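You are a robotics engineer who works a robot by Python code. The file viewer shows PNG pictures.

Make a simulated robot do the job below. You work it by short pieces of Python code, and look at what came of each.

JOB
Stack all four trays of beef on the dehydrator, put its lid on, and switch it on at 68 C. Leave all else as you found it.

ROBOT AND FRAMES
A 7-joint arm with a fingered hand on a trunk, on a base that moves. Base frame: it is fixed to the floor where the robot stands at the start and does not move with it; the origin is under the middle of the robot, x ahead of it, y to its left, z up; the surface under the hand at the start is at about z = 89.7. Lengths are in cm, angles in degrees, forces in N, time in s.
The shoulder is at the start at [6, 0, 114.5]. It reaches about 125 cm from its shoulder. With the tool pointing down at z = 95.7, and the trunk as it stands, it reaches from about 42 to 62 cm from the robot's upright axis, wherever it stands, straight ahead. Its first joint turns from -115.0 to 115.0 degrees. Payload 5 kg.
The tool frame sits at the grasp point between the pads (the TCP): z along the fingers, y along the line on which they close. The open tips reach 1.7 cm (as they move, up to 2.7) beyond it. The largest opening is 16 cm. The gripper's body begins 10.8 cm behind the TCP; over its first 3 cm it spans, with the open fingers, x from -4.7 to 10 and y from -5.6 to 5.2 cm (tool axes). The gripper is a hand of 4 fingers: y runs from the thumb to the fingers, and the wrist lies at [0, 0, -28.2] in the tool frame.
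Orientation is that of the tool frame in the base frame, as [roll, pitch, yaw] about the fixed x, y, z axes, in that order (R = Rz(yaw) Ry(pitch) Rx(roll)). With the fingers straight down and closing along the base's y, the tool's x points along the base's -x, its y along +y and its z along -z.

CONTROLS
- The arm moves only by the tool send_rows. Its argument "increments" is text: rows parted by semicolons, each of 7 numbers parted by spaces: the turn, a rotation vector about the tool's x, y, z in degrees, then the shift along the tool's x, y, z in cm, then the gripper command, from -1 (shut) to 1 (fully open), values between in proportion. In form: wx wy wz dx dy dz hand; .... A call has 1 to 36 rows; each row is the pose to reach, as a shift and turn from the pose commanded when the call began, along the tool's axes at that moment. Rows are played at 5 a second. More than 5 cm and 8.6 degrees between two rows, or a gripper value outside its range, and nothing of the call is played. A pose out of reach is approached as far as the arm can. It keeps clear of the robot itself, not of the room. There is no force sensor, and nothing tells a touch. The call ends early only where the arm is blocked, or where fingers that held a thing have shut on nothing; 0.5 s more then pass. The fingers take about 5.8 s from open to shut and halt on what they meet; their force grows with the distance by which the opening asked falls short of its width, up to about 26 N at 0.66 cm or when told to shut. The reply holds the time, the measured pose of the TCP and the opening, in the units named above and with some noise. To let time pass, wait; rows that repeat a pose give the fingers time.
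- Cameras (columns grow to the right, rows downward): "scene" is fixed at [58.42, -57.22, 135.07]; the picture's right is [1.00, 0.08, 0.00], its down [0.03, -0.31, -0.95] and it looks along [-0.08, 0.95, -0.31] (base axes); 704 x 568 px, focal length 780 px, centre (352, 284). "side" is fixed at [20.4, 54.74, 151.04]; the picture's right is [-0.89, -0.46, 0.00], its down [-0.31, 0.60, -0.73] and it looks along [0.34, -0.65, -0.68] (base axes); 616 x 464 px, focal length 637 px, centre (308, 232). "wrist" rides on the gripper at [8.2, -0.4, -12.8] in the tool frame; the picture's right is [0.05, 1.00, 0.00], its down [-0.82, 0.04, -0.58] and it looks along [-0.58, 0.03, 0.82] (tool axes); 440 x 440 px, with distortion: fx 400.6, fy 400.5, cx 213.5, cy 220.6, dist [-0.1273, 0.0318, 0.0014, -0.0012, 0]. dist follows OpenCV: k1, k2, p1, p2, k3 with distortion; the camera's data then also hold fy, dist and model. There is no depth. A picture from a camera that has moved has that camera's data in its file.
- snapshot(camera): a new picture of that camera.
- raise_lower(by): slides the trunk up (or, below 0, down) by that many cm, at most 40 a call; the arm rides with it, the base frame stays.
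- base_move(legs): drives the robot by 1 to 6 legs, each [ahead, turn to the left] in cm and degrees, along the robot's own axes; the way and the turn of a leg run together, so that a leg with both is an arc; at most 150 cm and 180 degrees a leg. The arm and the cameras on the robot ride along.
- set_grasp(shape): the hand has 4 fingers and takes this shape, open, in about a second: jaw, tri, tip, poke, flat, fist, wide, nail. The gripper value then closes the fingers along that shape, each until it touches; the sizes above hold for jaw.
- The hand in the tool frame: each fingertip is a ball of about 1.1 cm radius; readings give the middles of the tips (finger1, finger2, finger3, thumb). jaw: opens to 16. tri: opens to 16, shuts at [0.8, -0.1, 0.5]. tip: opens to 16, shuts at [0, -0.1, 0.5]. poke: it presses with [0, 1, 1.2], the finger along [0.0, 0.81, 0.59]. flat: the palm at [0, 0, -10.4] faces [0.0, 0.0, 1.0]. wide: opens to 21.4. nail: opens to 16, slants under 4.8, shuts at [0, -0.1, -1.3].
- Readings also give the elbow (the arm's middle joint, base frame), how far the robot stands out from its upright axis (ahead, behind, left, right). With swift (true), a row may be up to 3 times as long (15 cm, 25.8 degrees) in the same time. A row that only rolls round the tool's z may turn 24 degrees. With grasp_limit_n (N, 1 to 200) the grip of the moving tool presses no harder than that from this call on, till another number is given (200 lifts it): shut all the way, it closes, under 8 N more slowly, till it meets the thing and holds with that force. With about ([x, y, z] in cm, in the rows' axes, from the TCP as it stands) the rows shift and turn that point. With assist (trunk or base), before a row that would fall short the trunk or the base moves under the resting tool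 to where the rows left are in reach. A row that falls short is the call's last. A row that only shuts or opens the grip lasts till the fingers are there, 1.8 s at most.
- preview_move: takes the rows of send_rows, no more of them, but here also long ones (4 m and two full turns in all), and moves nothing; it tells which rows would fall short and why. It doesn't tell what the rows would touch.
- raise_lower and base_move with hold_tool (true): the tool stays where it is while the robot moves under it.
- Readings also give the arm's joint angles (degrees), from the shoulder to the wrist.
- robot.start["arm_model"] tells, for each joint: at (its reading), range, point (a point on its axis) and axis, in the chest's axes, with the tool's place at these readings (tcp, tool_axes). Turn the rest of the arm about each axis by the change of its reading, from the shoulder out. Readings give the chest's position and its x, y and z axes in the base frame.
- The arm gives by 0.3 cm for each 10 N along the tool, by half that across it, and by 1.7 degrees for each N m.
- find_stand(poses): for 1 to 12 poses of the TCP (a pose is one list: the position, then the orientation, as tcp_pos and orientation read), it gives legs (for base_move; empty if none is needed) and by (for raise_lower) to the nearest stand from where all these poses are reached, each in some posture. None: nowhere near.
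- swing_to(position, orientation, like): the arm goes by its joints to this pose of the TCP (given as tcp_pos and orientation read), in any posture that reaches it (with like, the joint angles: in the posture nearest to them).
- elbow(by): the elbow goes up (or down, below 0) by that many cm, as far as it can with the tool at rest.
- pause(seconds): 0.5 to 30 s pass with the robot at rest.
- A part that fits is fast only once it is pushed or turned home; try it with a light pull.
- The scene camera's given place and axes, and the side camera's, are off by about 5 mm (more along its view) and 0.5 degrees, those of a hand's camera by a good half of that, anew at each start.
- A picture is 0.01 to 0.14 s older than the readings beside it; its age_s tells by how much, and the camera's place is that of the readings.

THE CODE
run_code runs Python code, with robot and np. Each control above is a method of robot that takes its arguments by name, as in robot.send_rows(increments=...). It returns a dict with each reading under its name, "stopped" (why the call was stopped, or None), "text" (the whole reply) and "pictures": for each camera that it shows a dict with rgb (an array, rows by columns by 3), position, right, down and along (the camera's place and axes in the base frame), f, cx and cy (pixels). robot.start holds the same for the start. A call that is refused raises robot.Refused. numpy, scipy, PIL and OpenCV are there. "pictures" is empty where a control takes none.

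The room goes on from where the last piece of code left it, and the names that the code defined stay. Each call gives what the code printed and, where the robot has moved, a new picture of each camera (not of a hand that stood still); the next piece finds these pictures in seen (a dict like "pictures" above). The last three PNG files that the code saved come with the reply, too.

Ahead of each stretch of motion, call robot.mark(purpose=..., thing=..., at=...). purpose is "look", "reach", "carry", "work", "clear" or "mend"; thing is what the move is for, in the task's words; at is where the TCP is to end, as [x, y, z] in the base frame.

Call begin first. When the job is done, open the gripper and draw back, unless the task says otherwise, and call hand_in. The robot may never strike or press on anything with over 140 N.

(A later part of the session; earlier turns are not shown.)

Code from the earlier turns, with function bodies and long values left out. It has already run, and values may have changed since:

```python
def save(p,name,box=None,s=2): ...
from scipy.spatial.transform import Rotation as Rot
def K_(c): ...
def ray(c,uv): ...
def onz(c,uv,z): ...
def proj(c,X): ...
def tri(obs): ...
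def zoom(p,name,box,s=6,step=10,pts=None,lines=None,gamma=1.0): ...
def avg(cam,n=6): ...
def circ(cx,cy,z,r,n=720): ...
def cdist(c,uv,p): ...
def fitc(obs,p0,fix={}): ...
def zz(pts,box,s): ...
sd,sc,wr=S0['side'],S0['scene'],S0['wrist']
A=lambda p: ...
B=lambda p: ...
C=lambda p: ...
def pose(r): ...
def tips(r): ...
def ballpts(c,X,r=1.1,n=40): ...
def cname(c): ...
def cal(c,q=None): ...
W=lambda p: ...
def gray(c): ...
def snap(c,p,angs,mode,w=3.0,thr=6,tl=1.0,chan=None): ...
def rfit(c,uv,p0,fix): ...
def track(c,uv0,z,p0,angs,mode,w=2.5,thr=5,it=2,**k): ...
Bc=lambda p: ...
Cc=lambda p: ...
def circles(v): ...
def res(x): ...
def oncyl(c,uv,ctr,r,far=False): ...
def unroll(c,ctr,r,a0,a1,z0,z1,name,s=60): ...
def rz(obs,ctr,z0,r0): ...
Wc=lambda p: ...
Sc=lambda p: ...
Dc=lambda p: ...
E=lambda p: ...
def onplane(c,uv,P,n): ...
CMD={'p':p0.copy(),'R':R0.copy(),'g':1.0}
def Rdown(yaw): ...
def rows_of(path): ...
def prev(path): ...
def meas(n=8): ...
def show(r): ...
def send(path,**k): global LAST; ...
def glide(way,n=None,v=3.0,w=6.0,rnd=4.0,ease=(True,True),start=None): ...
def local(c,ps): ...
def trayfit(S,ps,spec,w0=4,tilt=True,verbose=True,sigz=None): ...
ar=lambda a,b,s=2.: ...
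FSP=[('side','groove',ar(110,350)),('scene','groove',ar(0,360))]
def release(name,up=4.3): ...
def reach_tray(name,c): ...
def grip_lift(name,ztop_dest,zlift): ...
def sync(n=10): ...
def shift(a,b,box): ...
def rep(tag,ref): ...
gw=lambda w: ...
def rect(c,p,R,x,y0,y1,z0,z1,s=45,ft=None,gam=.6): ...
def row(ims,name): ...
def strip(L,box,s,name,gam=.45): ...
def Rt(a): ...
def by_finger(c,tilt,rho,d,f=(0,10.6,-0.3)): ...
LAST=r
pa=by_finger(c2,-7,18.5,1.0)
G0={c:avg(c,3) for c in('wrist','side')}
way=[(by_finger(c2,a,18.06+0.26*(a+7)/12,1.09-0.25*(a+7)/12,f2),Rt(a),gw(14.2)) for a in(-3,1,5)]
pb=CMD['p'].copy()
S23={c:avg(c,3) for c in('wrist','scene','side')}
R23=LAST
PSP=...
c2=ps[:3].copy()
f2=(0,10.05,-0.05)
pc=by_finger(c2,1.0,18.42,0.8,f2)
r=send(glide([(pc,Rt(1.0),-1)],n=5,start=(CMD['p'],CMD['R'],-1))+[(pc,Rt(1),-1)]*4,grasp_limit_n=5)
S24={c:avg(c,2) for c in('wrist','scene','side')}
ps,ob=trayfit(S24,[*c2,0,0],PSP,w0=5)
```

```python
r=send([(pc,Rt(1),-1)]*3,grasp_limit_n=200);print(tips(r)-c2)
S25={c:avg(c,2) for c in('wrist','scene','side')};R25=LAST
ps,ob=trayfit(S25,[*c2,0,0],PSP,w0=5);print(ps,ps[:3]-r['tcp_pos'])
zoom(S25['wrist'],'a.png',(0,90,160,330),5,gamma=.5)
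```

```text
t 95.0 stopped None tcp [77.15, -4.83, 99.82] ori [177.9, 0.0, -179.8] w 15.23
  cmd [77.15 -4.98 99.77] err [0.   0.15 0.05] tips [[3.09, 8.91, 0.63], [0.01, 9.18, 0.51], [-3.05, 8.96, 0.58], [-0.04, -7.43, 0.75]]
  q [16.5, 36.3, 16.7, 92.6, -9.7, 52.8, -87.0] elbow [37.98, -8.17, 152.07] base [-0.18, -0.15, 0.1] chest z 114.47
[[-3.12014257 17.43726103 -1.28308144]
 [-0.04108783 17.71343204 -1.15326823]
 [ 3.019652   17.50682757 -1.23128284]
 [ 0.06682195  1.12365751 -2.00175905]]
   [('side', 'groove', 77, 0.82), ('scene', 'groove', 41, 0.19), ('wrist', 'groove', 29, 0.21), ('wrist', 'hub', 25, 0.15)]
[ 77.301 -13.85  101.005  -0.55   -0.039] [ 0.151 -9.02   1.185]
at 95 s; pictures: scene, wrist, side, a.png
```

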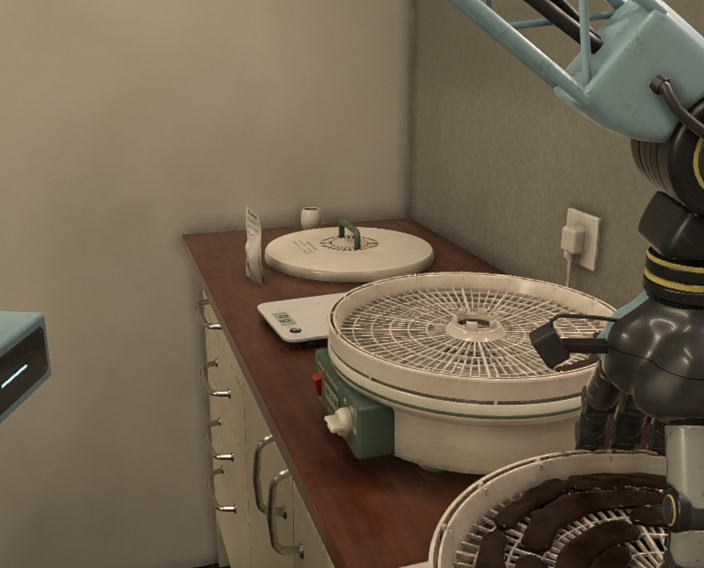

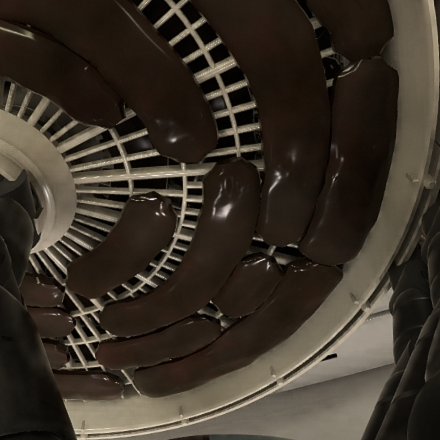

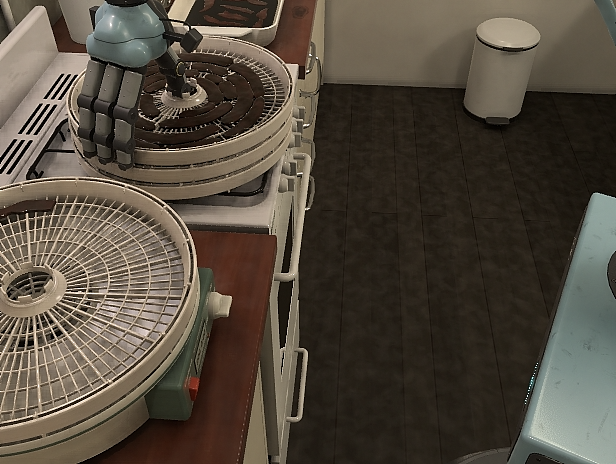

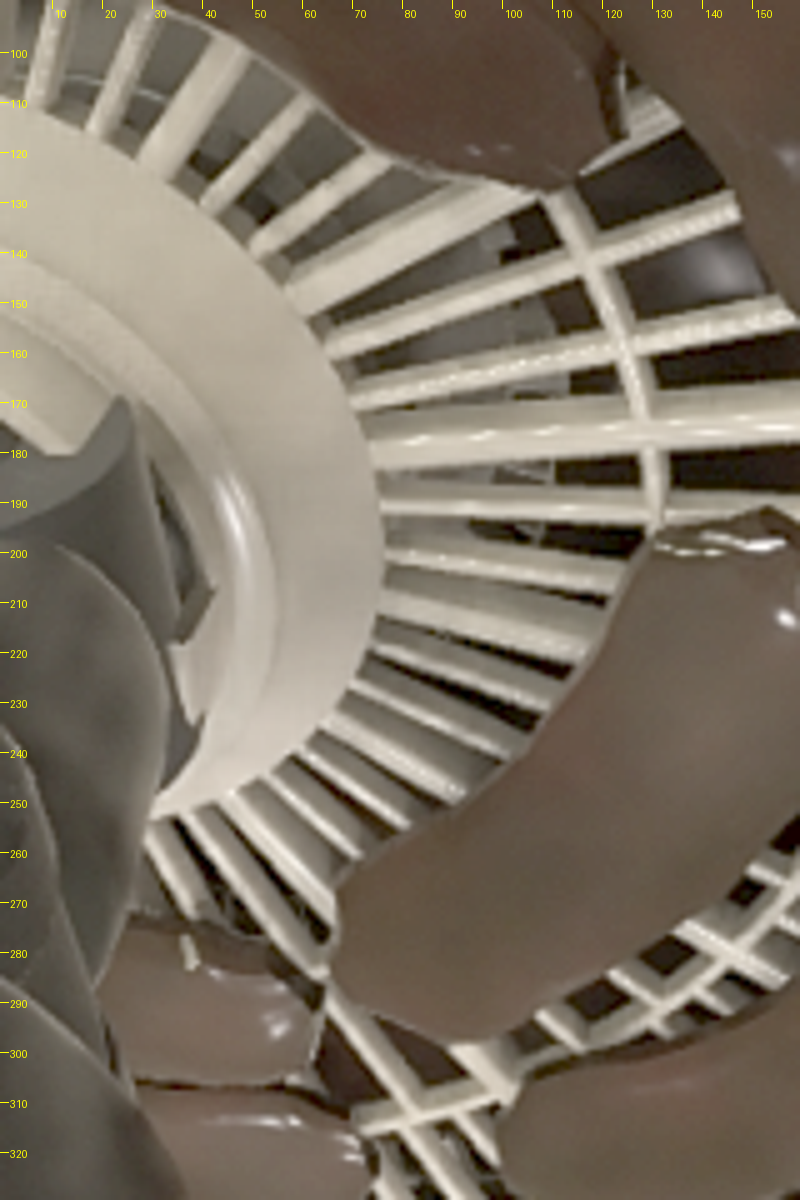

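```python
ps,ob=trayfit(S25,[77.3,-13.85,101.1,-1.0,0],PSP,w0=3);print(ps,ps[:3]-r['tcp_pos']);print(tips(R25)-ps[:3])
robot.mark(purpose='carry',thing='second tray of beef',at=[66.2,37.2,104.6])
r=send(glide([(pc+[0,0,1.5],Rt(1),-1)],n=6));print(tips(r))
S26={c:avg(c,2) for c in('wrist','scene','side')};R26=LAST
print(shift(S25['wrist'],S26['wrist'],(30,110,90,260)),shift(S25['wrist'],S26['wrist'],(340,150,436,330)))
for guess in ([77.3,-13.9,102.4,0,0],[77.3,-14,101.55,2.5,0]):
    ps,ob=trayfit(S26,guess,PSP,w0=4);print(ps)
zoom(S26['side'],'a.png',(40,0,320,220),5)
```

```text
[('side', 'groove', 80, 0.82), ('scene', 'groove', 41, 0.19), ('wrist', 'groove', 29, 0.26), ('wrist', 'hub', 24, 0.15)]
[ 77.299 -13.843 101.028  -0.689  -0.035] [ 0.149 -9.013  1.208]
[[-3.27014257 17.92926103 -1.51108144]
 [-0.19108783 18.20543204 -1.38126823]
 [ 2.869652   17.99882757 -1.45928284]
 [-0.08317805  1.61565751 -2.22975905]]
t 96.8 stopped None tcp [77.29, -4.89, 101.11] ori [178.9, -0.1, -180.0] w 15.11
  cmd [ 77.15  -4.98 101.27] err [ 0.14  0.09 -0.16] tips [[2.98, 8.83, 0.71], [0.04, 9.1, 0.53], [-3.0, 8.88, 0.7], [0.06, -7.47, 0.69]]
  q [16.0, 35.3, 16.4, 92.0, -10.2, 54.3, -86.5] elbow [37.32, -7.63, 153.05] base [-0.18, -0.15, 0.1] chest z 114.47
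[[ 74.30906144   3.95200292 100.57484616]
 [ 77.24938011   4.21849762 100.75486475]
 [ 80.28907146   4.00180173 100.57536711]
 [ 77.22854575 -12.34537713 100.27682825]]
[-2.4600000381469727, -0.10999999940395355] [-2.299999952316284, -1.4800000190734863]
   [('side', 'groove', 85, 0.2), ('scene', 'groove', 43, 0.19), ('wrist', 'groove', 34, 0.09), ('wrist', 'hub', 25, 0.19)]
[ 77.385 -14.021 102.623  -1.837   0.346]
   [('side', 'groove', 69, 0.3), ('scene', 'groove', 36, 0.41), ('wrist', 'groove', 26, 0.8), ('wrist', 'hub', 12, 1.35)]
[ 77.162 -13.798 102.235  -0.624  -0.639]
at 97 s; pictures: scene, wrist, side, a.png
```

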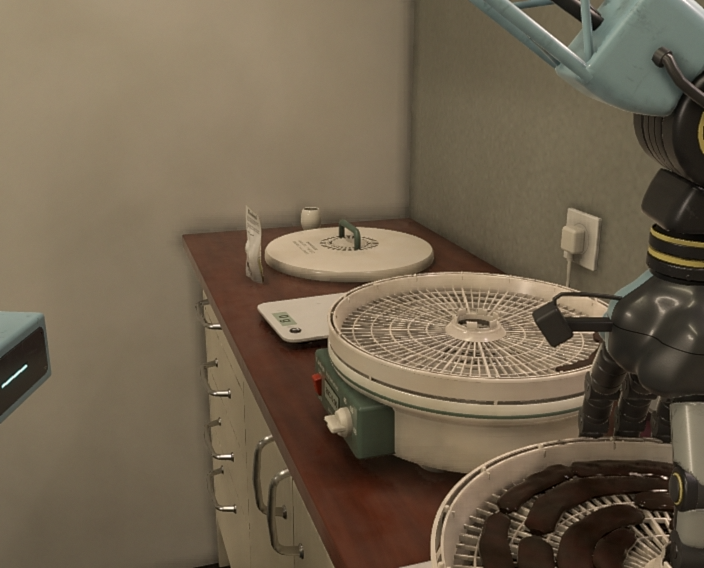

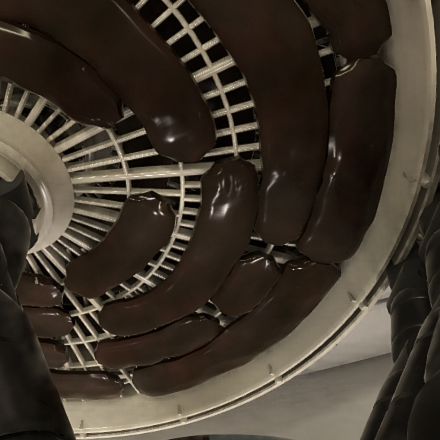

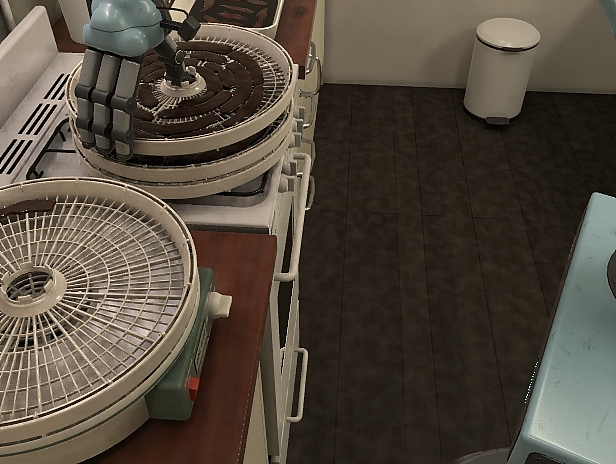

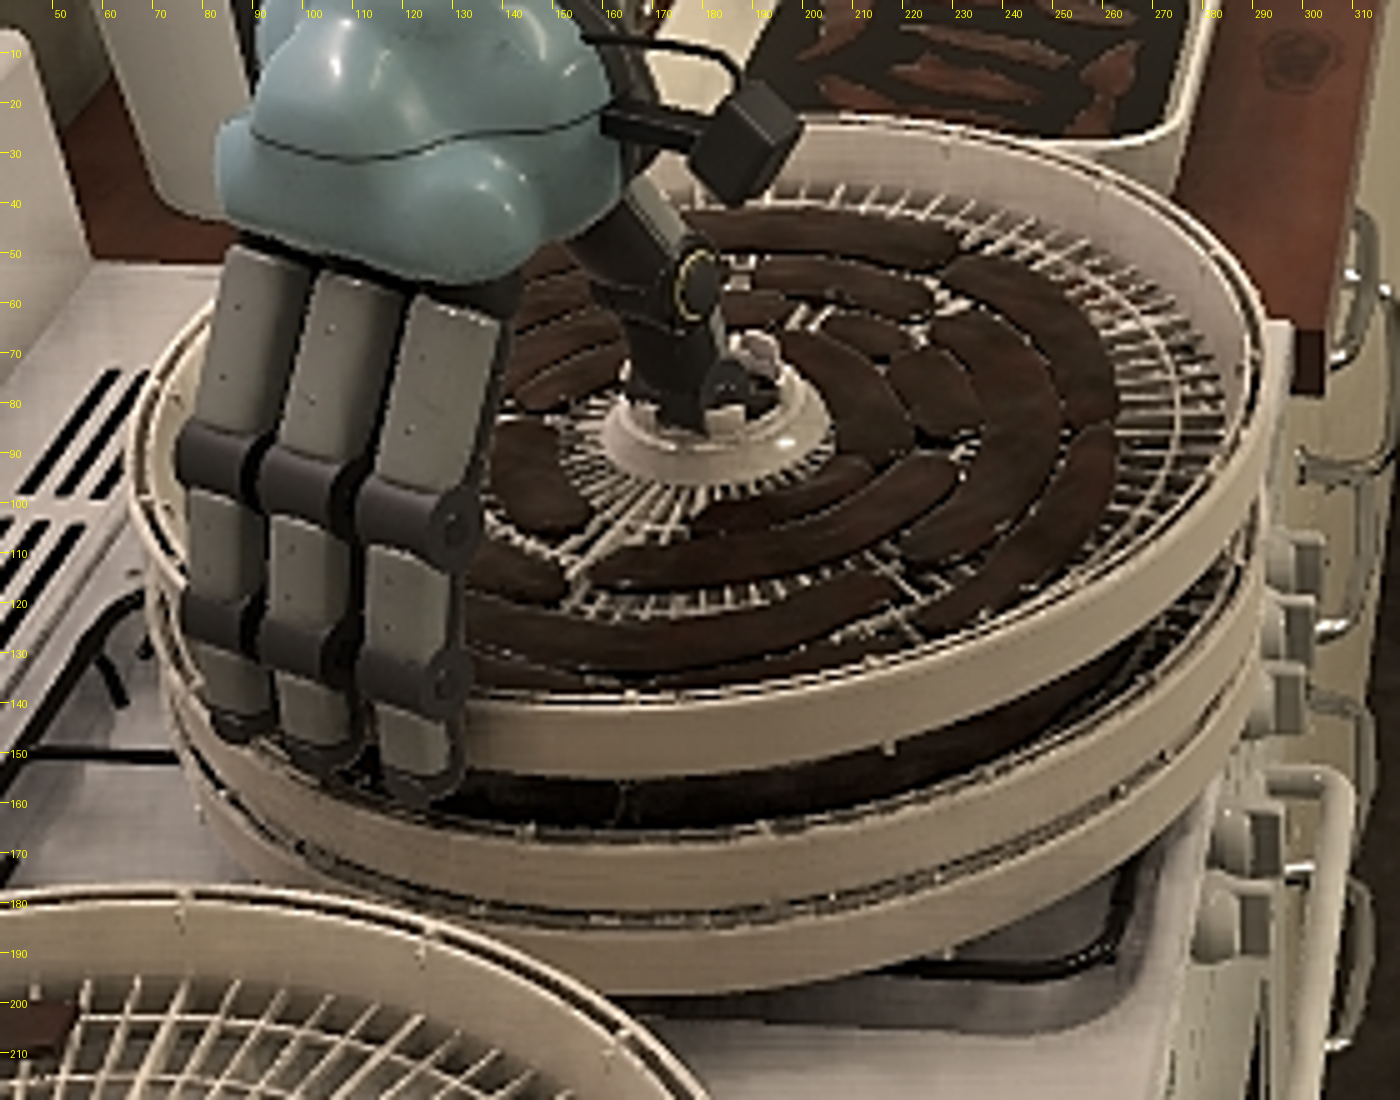

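```python
RC=Rot.from_euler('y',-0.25,degrees=True).as_matrix()@Rt(2.8)
r=send(glide([([77.15,-4.98,107.4],RC,-1)],v=1.3))
S27={c:avg(c,2) for c in('wrist','scene','side')};R27=LAST
s1,s2=shift(S26['wrist'],S27['wrist'],(30,110,90,260)),shift(S26['wrist'],S27['wrist'],(340,150,436,330));print(s1,s2)
t=np.array(r['tcp_pos'])
ps,ob=trayfit(S27,np.r_[t+[0.1,-9.17,1.22],0,0],PSP,w0=3);print(ps,ps[:3]-t)
if max(np.abs(s1).max(),np.abs(s2).max())<2.5:
    off=ps[:3]-t;tgt=np.array([66.2,28.28,105.8])-off;print(tgt)
    r=send(glide([([tgt[0]+.4,tgt[1]-1.5,107.4],RC,-1),(tgt+[0,0,1.7],RC,-1)],v=2.4,rnd=2))
```

```text
t 98.6 stopped None tcp [77.21, -4.94, 107.34] ori [177.5, 0.0, -179.8] w 15.43
  cmd [ 77.15  -4.98 107.4 ] err [ 0.06  0.04 -0.06] tips [[3.1, 8.97, 0.66], [-0.03, 9.36, 0.53], [-2.92, 8.94, 0.61], [0.01, -7.42, 0.83]]
  q [17.5, 32.1, 17.9, 89.2, -7.9, 60.3, -88.4] elbow [34.97, -7.75, 154.53] base [-0.18, -0.15, 0.1] chest z 114.47
[4.630000114440918, -1.1699999570846558] [2.6600000858306885, 0.10999999940395355]
   [('side', 'groove', 68, 0.22), ('scene', 'groove', 50, 0.25), ('wrist', 'groove', 34, 0.1), ('wrist', 'hub', 9, 0.41)]
[ 77.343 -13.866 108.288   0.077   0.501] [ 0.133 -8.926  0.948]
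at 99 s; pictures: scene, wrist, side
```

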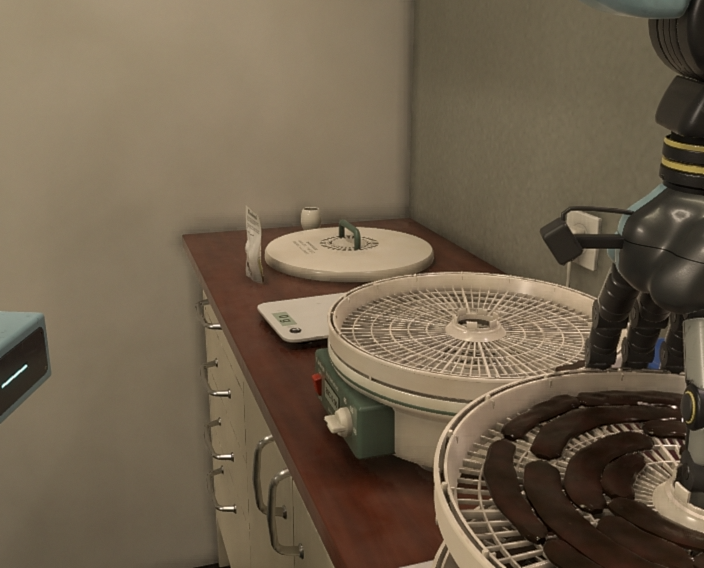

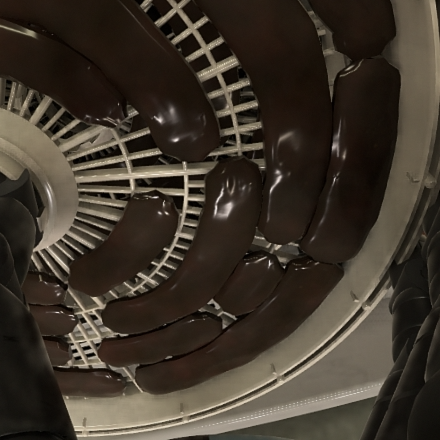

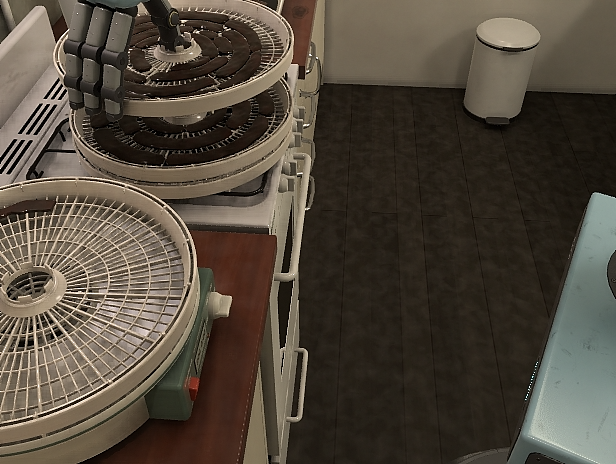

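```python
r=robot.pause(seconds=1.0);LAST=r;show(r)
S28={c:avg(c,2) for c in('wrist','scene','side')};R28=LAST
s1,s2=shift(S27['wrist'],S28['wrist'],(30,110,90,260)),shift(S27['wrist'],S28['wrist'],(340,150,436,330));print(s1,s2)
t=np.array(r['tcp_pos'])
ps,ob=trayfit(S28,ps,PSP,w0=3);print(ps,ps[:3]-t);print(tips(r)-ps[:3])
strip([S25,S26,S27,S28],(0,90,100,300),3.5,'a.png')
```

```text
t 99.6 stopped None tcp [77.17, -4.95, 107.32] ori [177.1, 0.4, -179.7] w 15.39
  cmd [ 77.15  -4.98 107.4 ] err [ 0.02  0.03 -0.08] tips [[3.1, 8.97, 0.66], [-0.03, 9.4, 0.5], [-3.03, 9.01, 0.61], [-0.04, -7.44, 0.78]]
  q [17.8, 31.9, 18.1, 89.7, -7.6, 59.6, -88.7] elbow [34.95, -7.92, 154.75] base [-0.18, -0.15, 0.1] chest z 114.47
[0.9300000071525574, -0.10000000149011612] [0.5099999904632568, -0.09000000357627869]
   [('side', 'groove', 70, 0.29), ('scene', 'groove', 50, 0.38), ('wrist', 'groove', 34, 0.1), ('wrist', 'hub', 23, 0.1)]
[ 77.318 -13.953 108.245   0.418   0.358] [ 0.148 -9.003  0.925]
[[-3.29352976 17.97855713 -1.15197301]
 [-0.16712257 18.41628734 -0.94857602]
 [ 2.83567816 18.04806952 -1.05721946]
 [-0.06123634  1.61234346 -2.08010517]]
at 100 s; pictures: scene, wrist, side, a.png
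```

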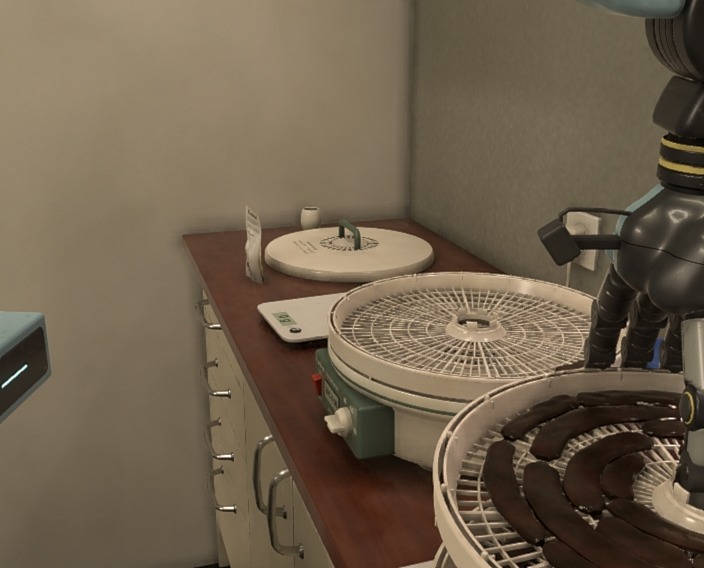

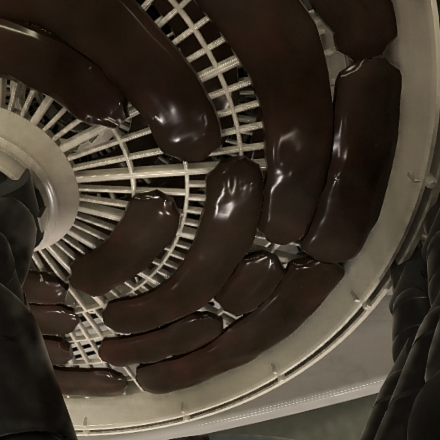

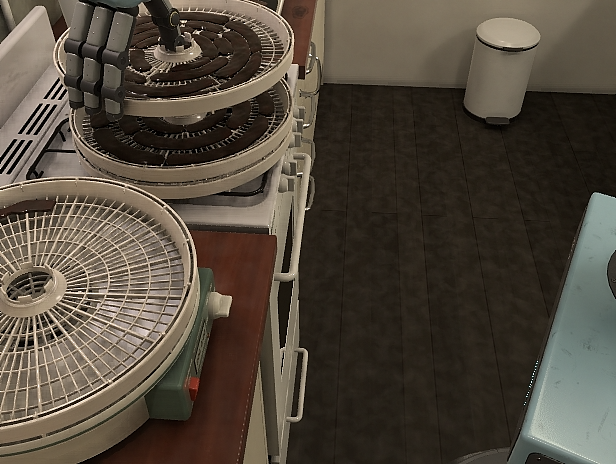

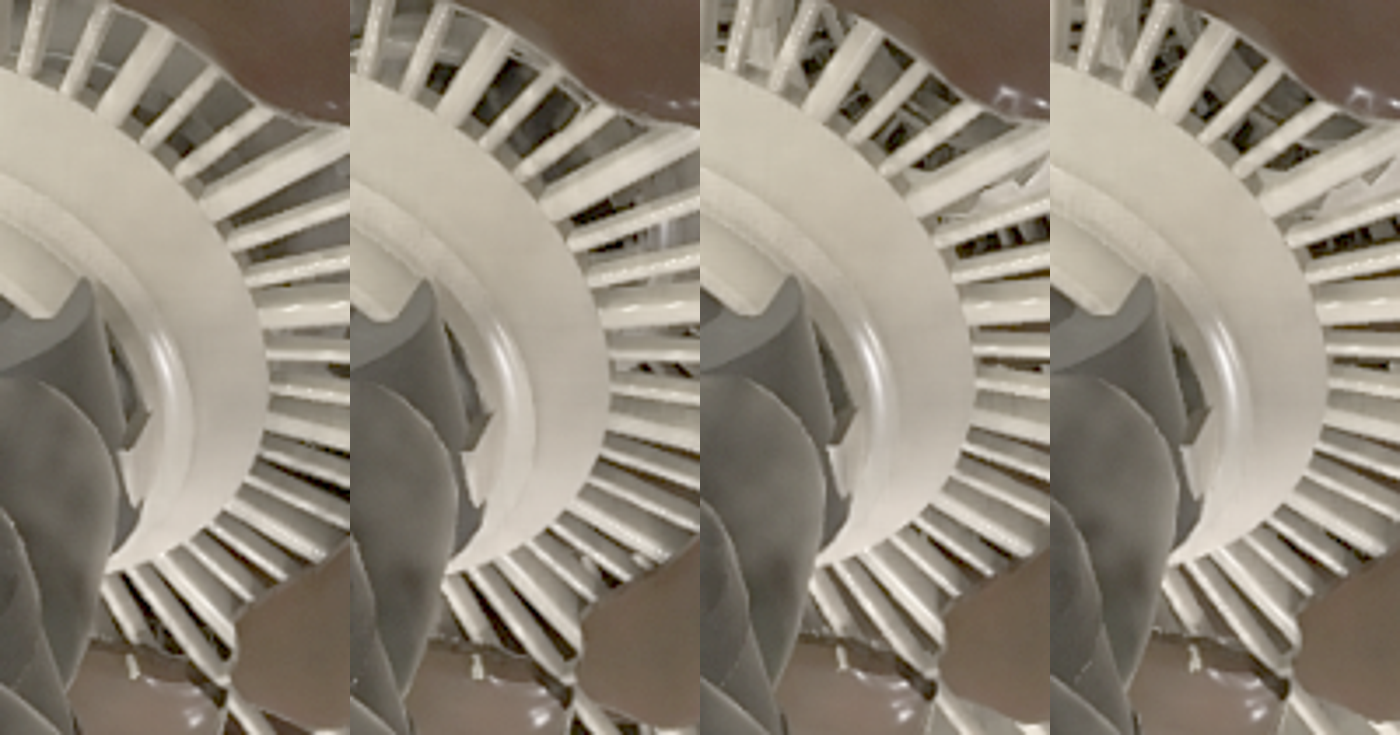

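```python
off=ps[:3]-t;tgt=np.array([66.2,28.28,105.8])-off;print(tgt)
r=send(glide([([tgt[0]+.4,tgt[1]-1.5,107.3],RC,-1),(tgt+[0,0,1.8],RC,-1)],v=3.0,rnd=2))
S29={c:avg(c,1) for c in('wrist','scene','side')};R29=LAST
print(shift(S28['wrist'],S29['wrist'],(30,110,90,260)),shift(S28['wrist'],S29['wrist'],(340,150,436,330)))
t=np.array(r['tcp_pos'])
WS=[('wrist','groove',ar(0,55,1.5)),('wrist','hub',ar(40,130,3))]
ps,ob=trayfit(S29,np.r_[t+off+[0,-.1,0],0.3,0.3],FSP,w0=4);print(ps,ps[:3]-t);print(tips(r)-ps[:3])
```

```text
[ 66.052  37.283 104.875]
t 103.8 stopped None tcp [65.84, 37.24, 106.66] ori [177.2, 0.4, -179.8] w 15.47
  cmd [ 66.05  37.28 106.67] err [-0.21 -0.04 -0.01] tips [[3.01, 9.04, 0.64], [-0.03, 9.48, 0.47], [-3.03, 9.01, 0.61], [-0.04, -7.44, 0.78]]
  q [-15.4, 31.0, 21.7, 92.9, -10.6, 56.4, -50.3] elbow [33.55, 9.31, 155.12] base [-0.18, -0.15, 0.1] chest z 114.46
[0.6100000143051147, 0.05999999865889549] [0.9300000071525574, 0.2800000011920929]
   [('side', 'groove', 76, 0.25), ('scene', 'groove', 132, 0.29)]
[ 66.016  28.312 107.71    0.547  -0.627] [ 0.176 -8.928  1.05 ]
[[-3.21615553 17.97791435 -1.26864279]
 [-0.17908864 18.41968862 -1.05613347]
 [ 2.82357124 17.96756719 -1.19797798]
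 [-0.10221866  1.53519766 -2.19220398]]
at 104 s; pictures: scene, wrist, side
```

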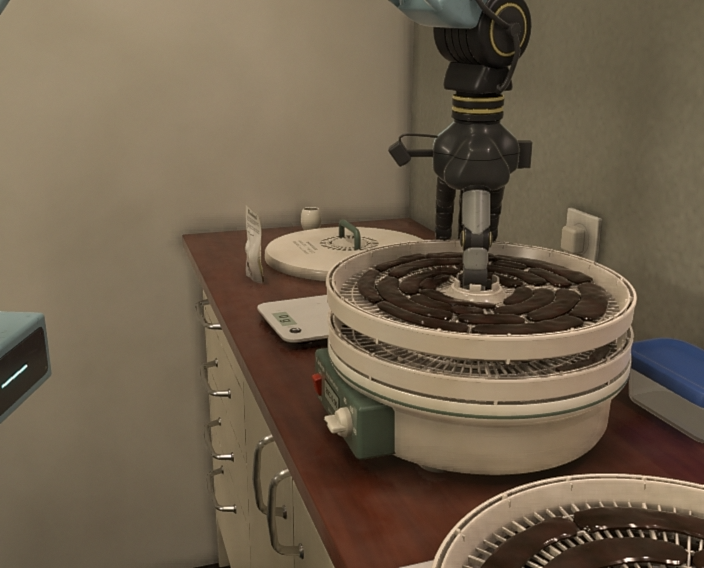

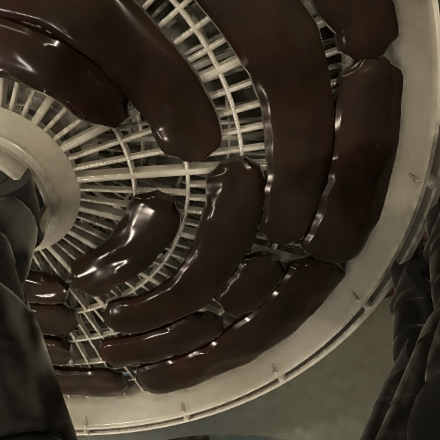

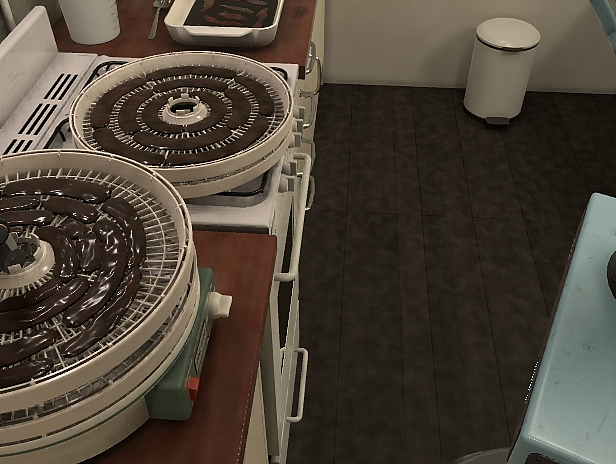

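```python
S29={c:avg(c,4) for c in('wrist','scene','side')}
pw,_=trayfit(S29,np.r_[t+off,0.3,0.3],WS,w0=3);print(pw)
for gs in(pw-[0,.15,0,0,0],[66.0,28.2,107.6,.4,0]):
    ps,ob=trayfit(S29,gs,FSP,w0=3);print(ps)
zoom(S29['scene'],'a.png',(300,220,660,490),3.8,pts=[uv for n,f,uv in ob if n=='scene' and f=='groove'])
zoom(S29['side'],'b.png',(0,130,260,464),3.6,pts=[uv for n,f,uv in ob if n=='side' and f=='groove'])
```

```text
[('wrist', 'groove', 33, 0.01), ('wrist', 'hub', 22, 0.15)]
[ 66.085  28.437 107.516   0.452   0.329]
   [('side', 'groove', 93, 0.13), ('scene', 'groove', 94, 0.24)]
[ 66.027  28.246 107.47    0.499   0.271]
   [('side', 'groove', 75, 0.25), ('scene', 'groove', 130, 0.3)]
[ 66.014  28.313 107.711   0.549  -0.627]
at 104 s; pictures: a.png, b.png
```

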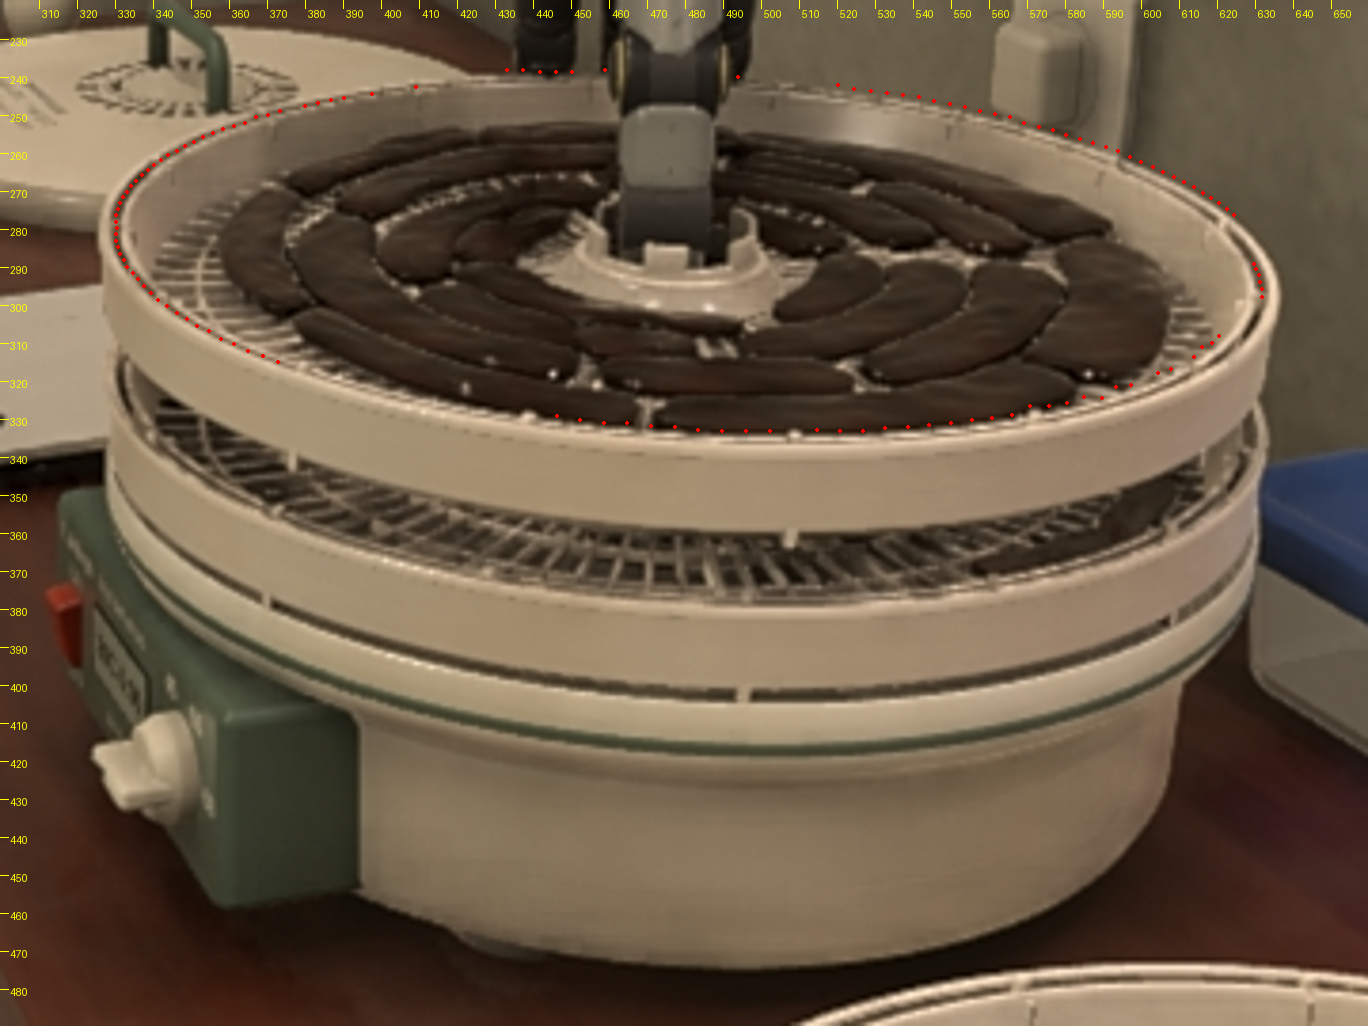

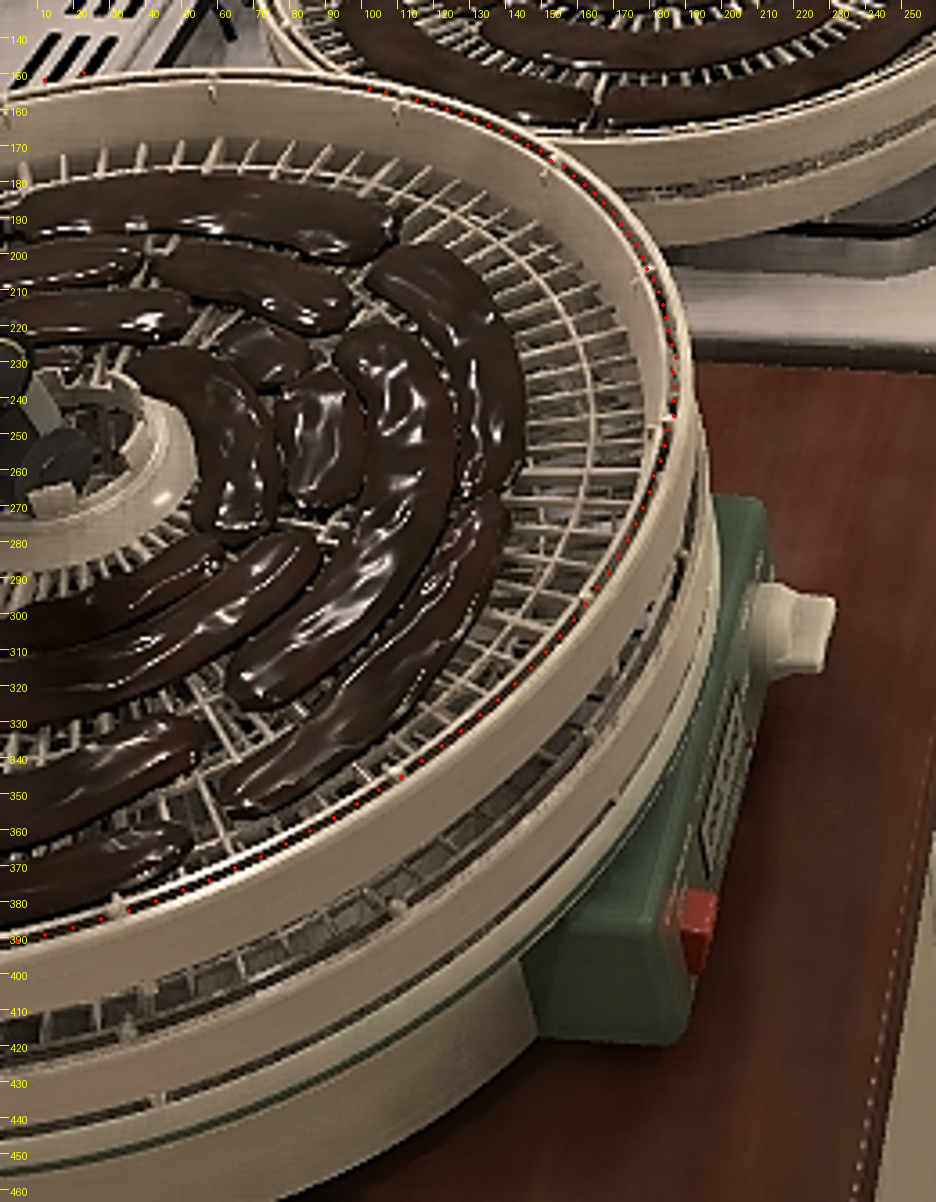

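```python
RC2=Rot.from_euler('xy',[-0.4,-0.15],degrees=True).as_matrix()@RC
p=CMD['p']+[0.12,-0.2,-1.8]
r=send(glide([(p,RC2,-1)],n=6))
S30={c:avg(c,3) for c in('wrist','scene','side')}
ps,ob=trayfit(S30,[66.15,28.05,105.8,0,0],FSP,w0=2);print(ps,ps[:3]-r['tcp_pos'])
p3,ob=trayfit(S30,[77.3,-13.6,98.05,0,0],[('side','groove',ar(160,420)),('scene','groove',ar(60,200))],w0=4,tilt=False);print('next',p3)
zoom(S30['side'],'a.png',(40,20,320,220),5,pts=[uv for n,f,uv in ob if n=='side'])
```

```text
t 105.2 stopped None tcp [66.12, 37.06, 104.88] ori [177.8, 0.3, -179.9] w 15.52
  cmd [ 66.17  37.08 104.87] err [-0.05 -0.02  0.01] tips [[3.01, 9.04, 0.64], [-0.03, 9.48, 0.47], [-3.03, 9.01, 0.61], [-0.04, -7.44, 0.78]]
  q [-15.8, 32.2, 21.2, 93.2, -11.4, 55.3, -50.0] elbow [34.73, 9.55, 154.62] base [-0.18, -0.15, 0.1] chest z 114.47
   [('side', 'groove', 95, 0.1), ('scene', 'groove', 99, 0.21)]
[ 66.238  28.098 105.898   0.378  -0.164] [ 0.118 -8.962  1.018]
   [('side', 'groove', 87, 0.3), ('scene', 'groove', 49, 0.21)]
next [ 77.218 -13.984  98.449   0.      0.   ]
at 105 s; pictures: scene, wrist, side, a.png
```

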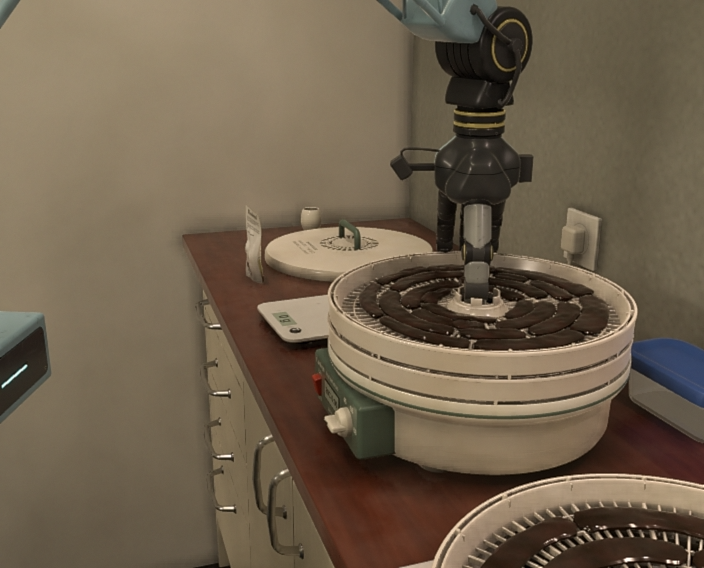

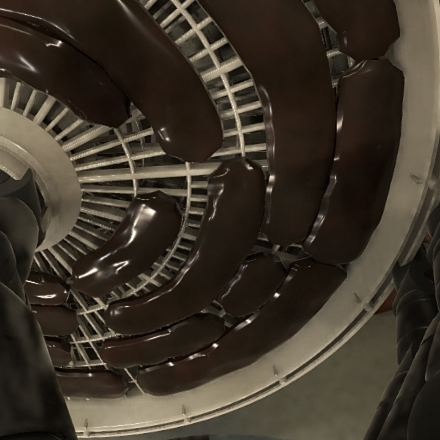

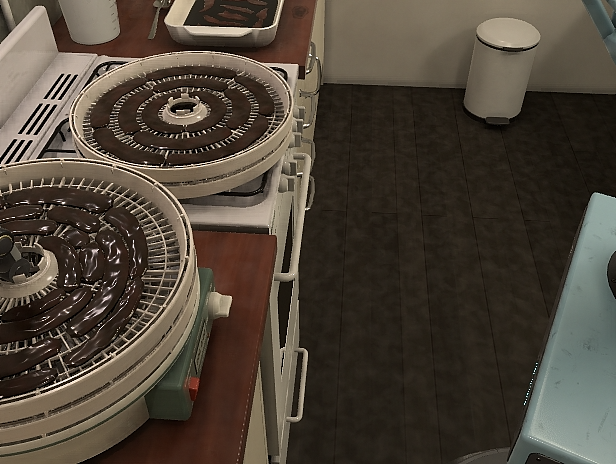

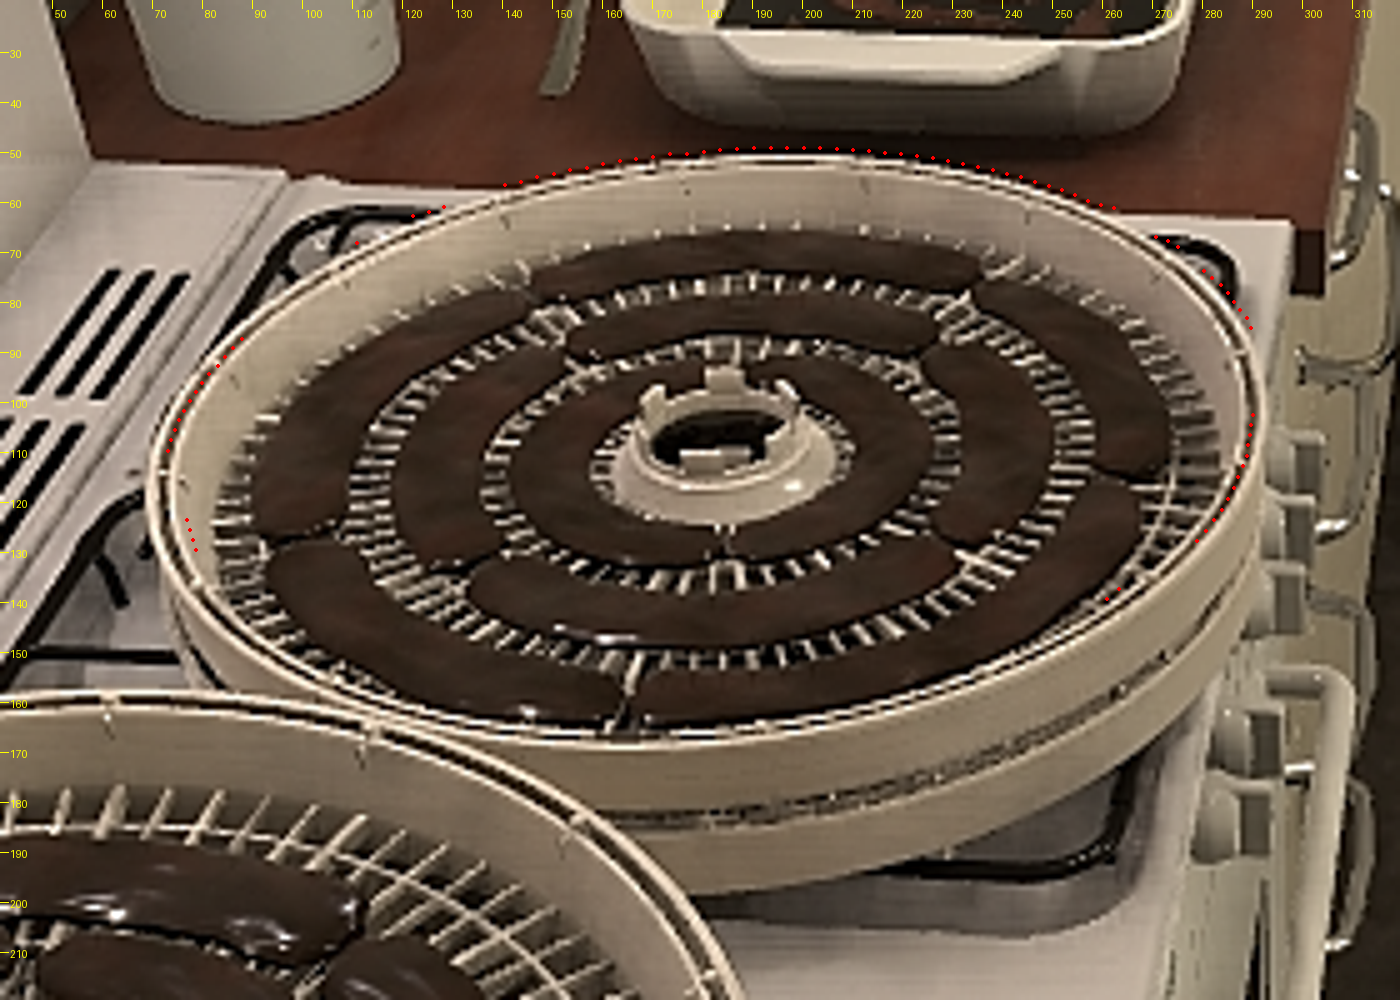

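```python
GO=0.615
def release(name,up=5.0):
    p=CMD['p'].copy();R=CMD['R'].copy()
    robot.mark(purpose='clear',thing=name,at=(p+[0,0.8,up]).round(1).tolist())
    path=[(p+[0,dy,0],R,GO) for dy in(0,0.02,0.12,0.3,0.5)]
    path+=glide([(p+[0,0.8,up],R,GO)],n=5,start=path[-1])
    return send(path)
r=release('second tray of beef');print(tips(r))
S31={c:avg(c,3) for c in('wrist','scene','side')}
ps,ob=trayfit(S31,[66.2,28.1,105.8,0,0],FSP,w0=1.5);print('placed',ps)
p3,ob=trayfit(S31,[77.3,-13.5,98.05,0,0],[('side','groove',np.r_[ar(130,420)]),('scene','groove',ar(60,200))],w0=1.5,tilt=False);print('next',p3)
zoom(S31['side'],'a.png',(40,20,320,220),5,pts=[uv for n,f,uv in ob if n=='side']+[proj(cal(sd),circ(p3[0],p3[1],p3[2]-2.72,17.15,90)),proj(cal(sd),circ(p3[0],p3[1],p3[2]-2.72-2.15,17.15,90))])
```

```text
t 108.6 stopped None tcp [66.15, 37.91, 109.94] ori [177.7, 0.3, -179.9] w 17.46
  cmd [ 66.17  37.88 109.87] err [-0.02  0.03  0.07] tips [[2.98, 9.68, 0.28], [0.03, 9.7, 0.16], [-3.01, 9.71, 0.27], [0.0, -9.89, 0.06]]
  q [-16.0, 30.1, 21.9, 89.8, -10.5, 60.6, -50.1] elbow [33.2, 8.95, 155.64] base [-0.18, -0.15, 0.1] chest z 114.47
[[ 63.15257545  47.5882219  110.03309666]
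 [ 66.10187204  47.60853749 110.16924706]
 [ 69.14237398  47.62825064 110.07565583]
 [ 66.16963526  28.03039456 109.48315117]]
   [('side', 'groove', 95, 0.1), ('scene', 'groove', 99, 0.2)]
placed [ 66.275  28.041 105.764  -0.054  -0.012]
   [('side', 'groove', 101, 0.1), ('scene', 'groove', 49, 0.08)]
next [ 77.277 -13.429  98.097   0.      0.   ]
at 109 s; pictures: scene, wrist, side, a.png
```

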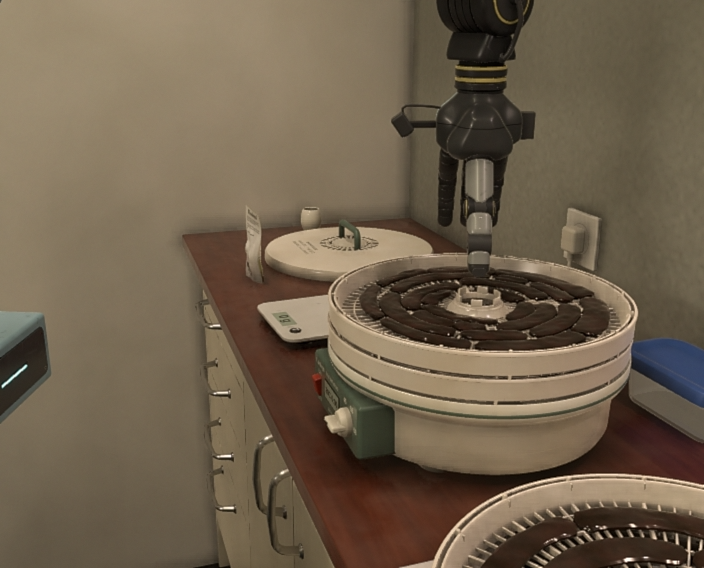

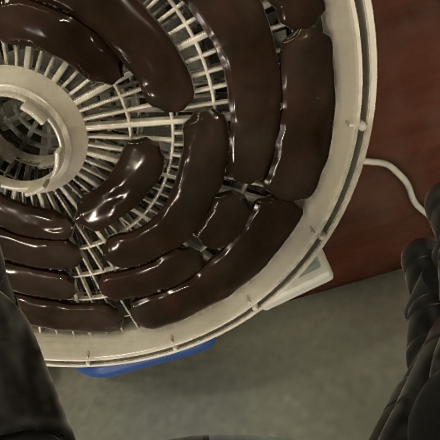

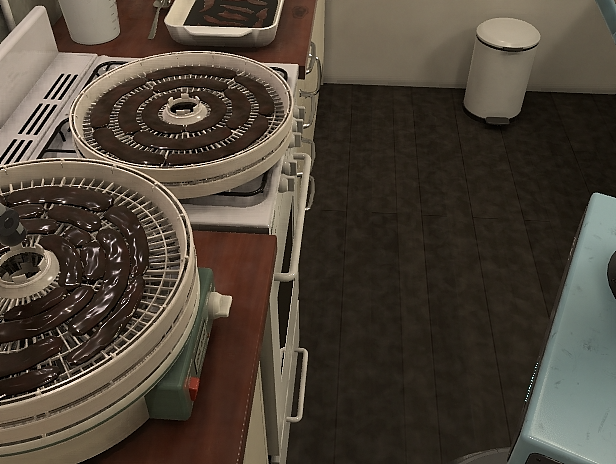

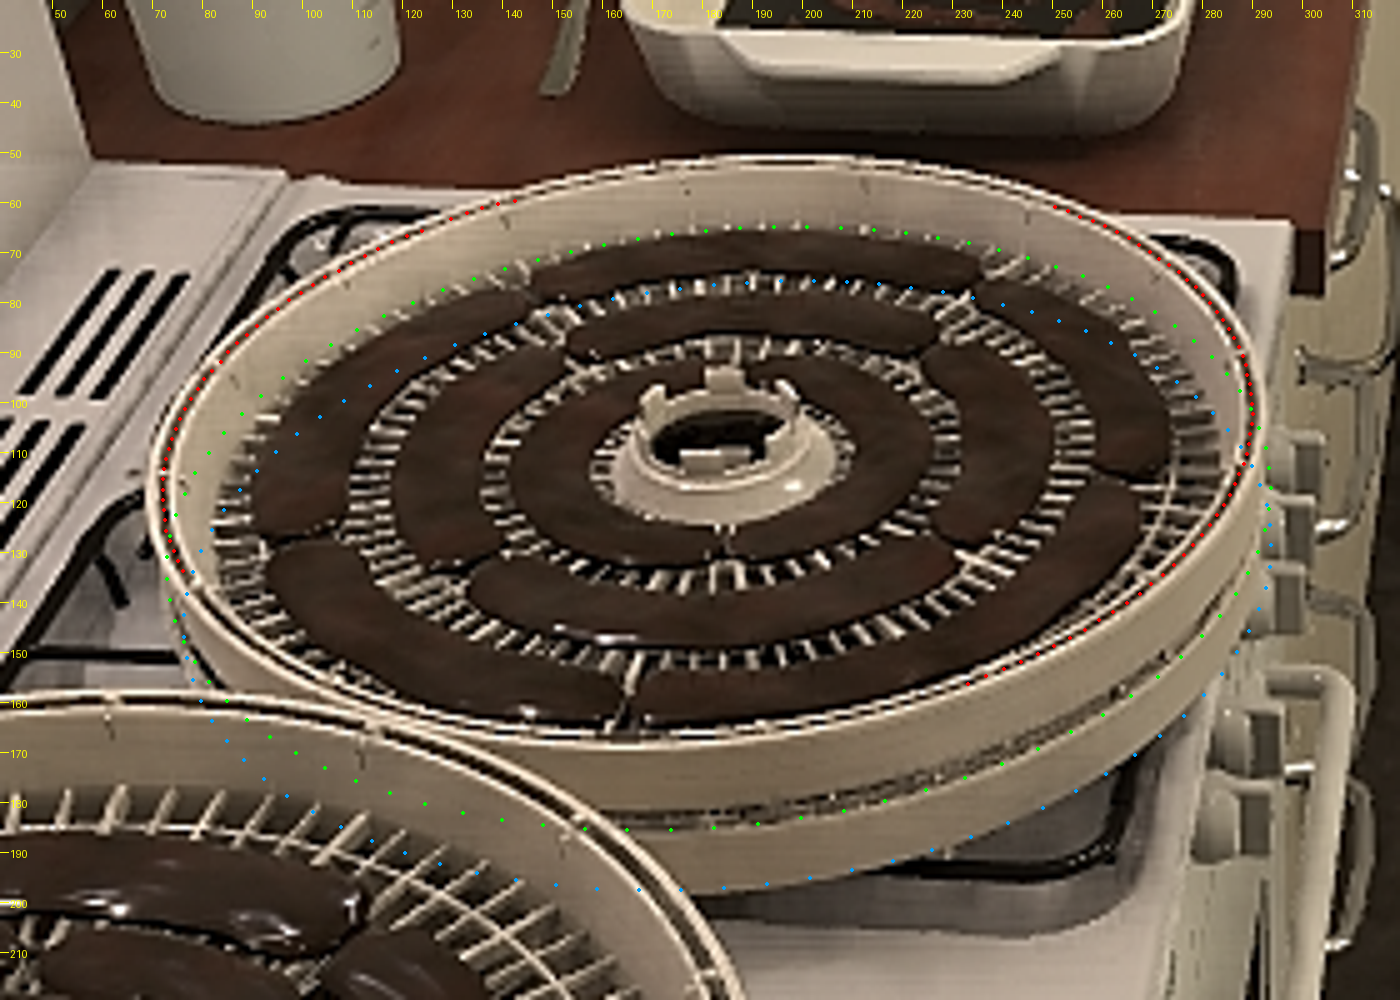

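```python
RG=Rt(1.5)
def reach_tray(name,c):
    g=by_finger(c,1.5,18.5,1.0,(0,9.7,0.22))+[0.08,0.08,0];p=CMD['p'].copy()
    robot.mark(purpose='reach',thing=name,at=g.round(1).tolist())
    zc=p[2]+0.6
    way=[([p[0]+.6,p[1]-2.5,zc],RG,GO),([g[0]-0.8,g[1]+3.5,zc],RG,GO),([g[0],g[1]+1.1,zc-3],RG,GO),(g+[0,1.1,3.5],RG,GO)]
    path=glide(way,v=3.6,rnd=2.5,ease=(True,False))
    path+=[(g+[0,dy,dz],RG,GO) for dy,dz in((.85,1.9),(.5,1.0),(.22,.42),(.06,.1),(0,0))]
    return send(path)
c3=p3[:3].copy()
r=reach_tray('third tray of beef',c3);print(tips(r)-c3)
S32={c:avg(c,2) for c in('wrist','scene','side')}
pw,_=trayfit(S32,[*c3,0,0],WS,w0=3,tilt=False);print(pw);print(tips(r)-pw[:3])
```

```text
t 113.2 stopped None tcp [77.32, -4.5, 96.93] ori [178.2, -0.1, -179.8] w 17.46
  cmd [77.36 -4.55 97.06] err [-0.04  0.05 -0.13] tips [[2.98, 9.68, 0.28], [0.03, 9.7, 0.16], [-3.01, 9.71, 0.27], [0.0, -9.89, 0.06]]
  q [15.4, 38.2, 15.8, 93.0, -10.3, 50.5, -86.4] elbow [39.04, -7.78, 151.09] base [-0.18, -0.15, 0.1] chest z 114.47
[[-2.97073861 18.60255754 -1.13760465]
 [-0.02060727 18.62907642 -1.02218455]
 [ 3.01913129 18.65313749 -1.13712179]
 [ 0.07685207 -0.95417728 -1.53762224]]
   [('wrist', 'groove', 34, 0.09), ('wrist', 'hub', 25, 0.12)]
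[ 77.314 -13.434  98.123  -0.     -0.   ]
[[-3.00773861 18.60755754 -1.16360465]
 [-0.05760727 18.63407642 -1.04818455]
 [ 2.98213129 18.65813749 -1.16312179]
 [ 0.03985207 -0.94917728 -1.56362224]]
at 113 s; pictures: scene, wrist, side
```

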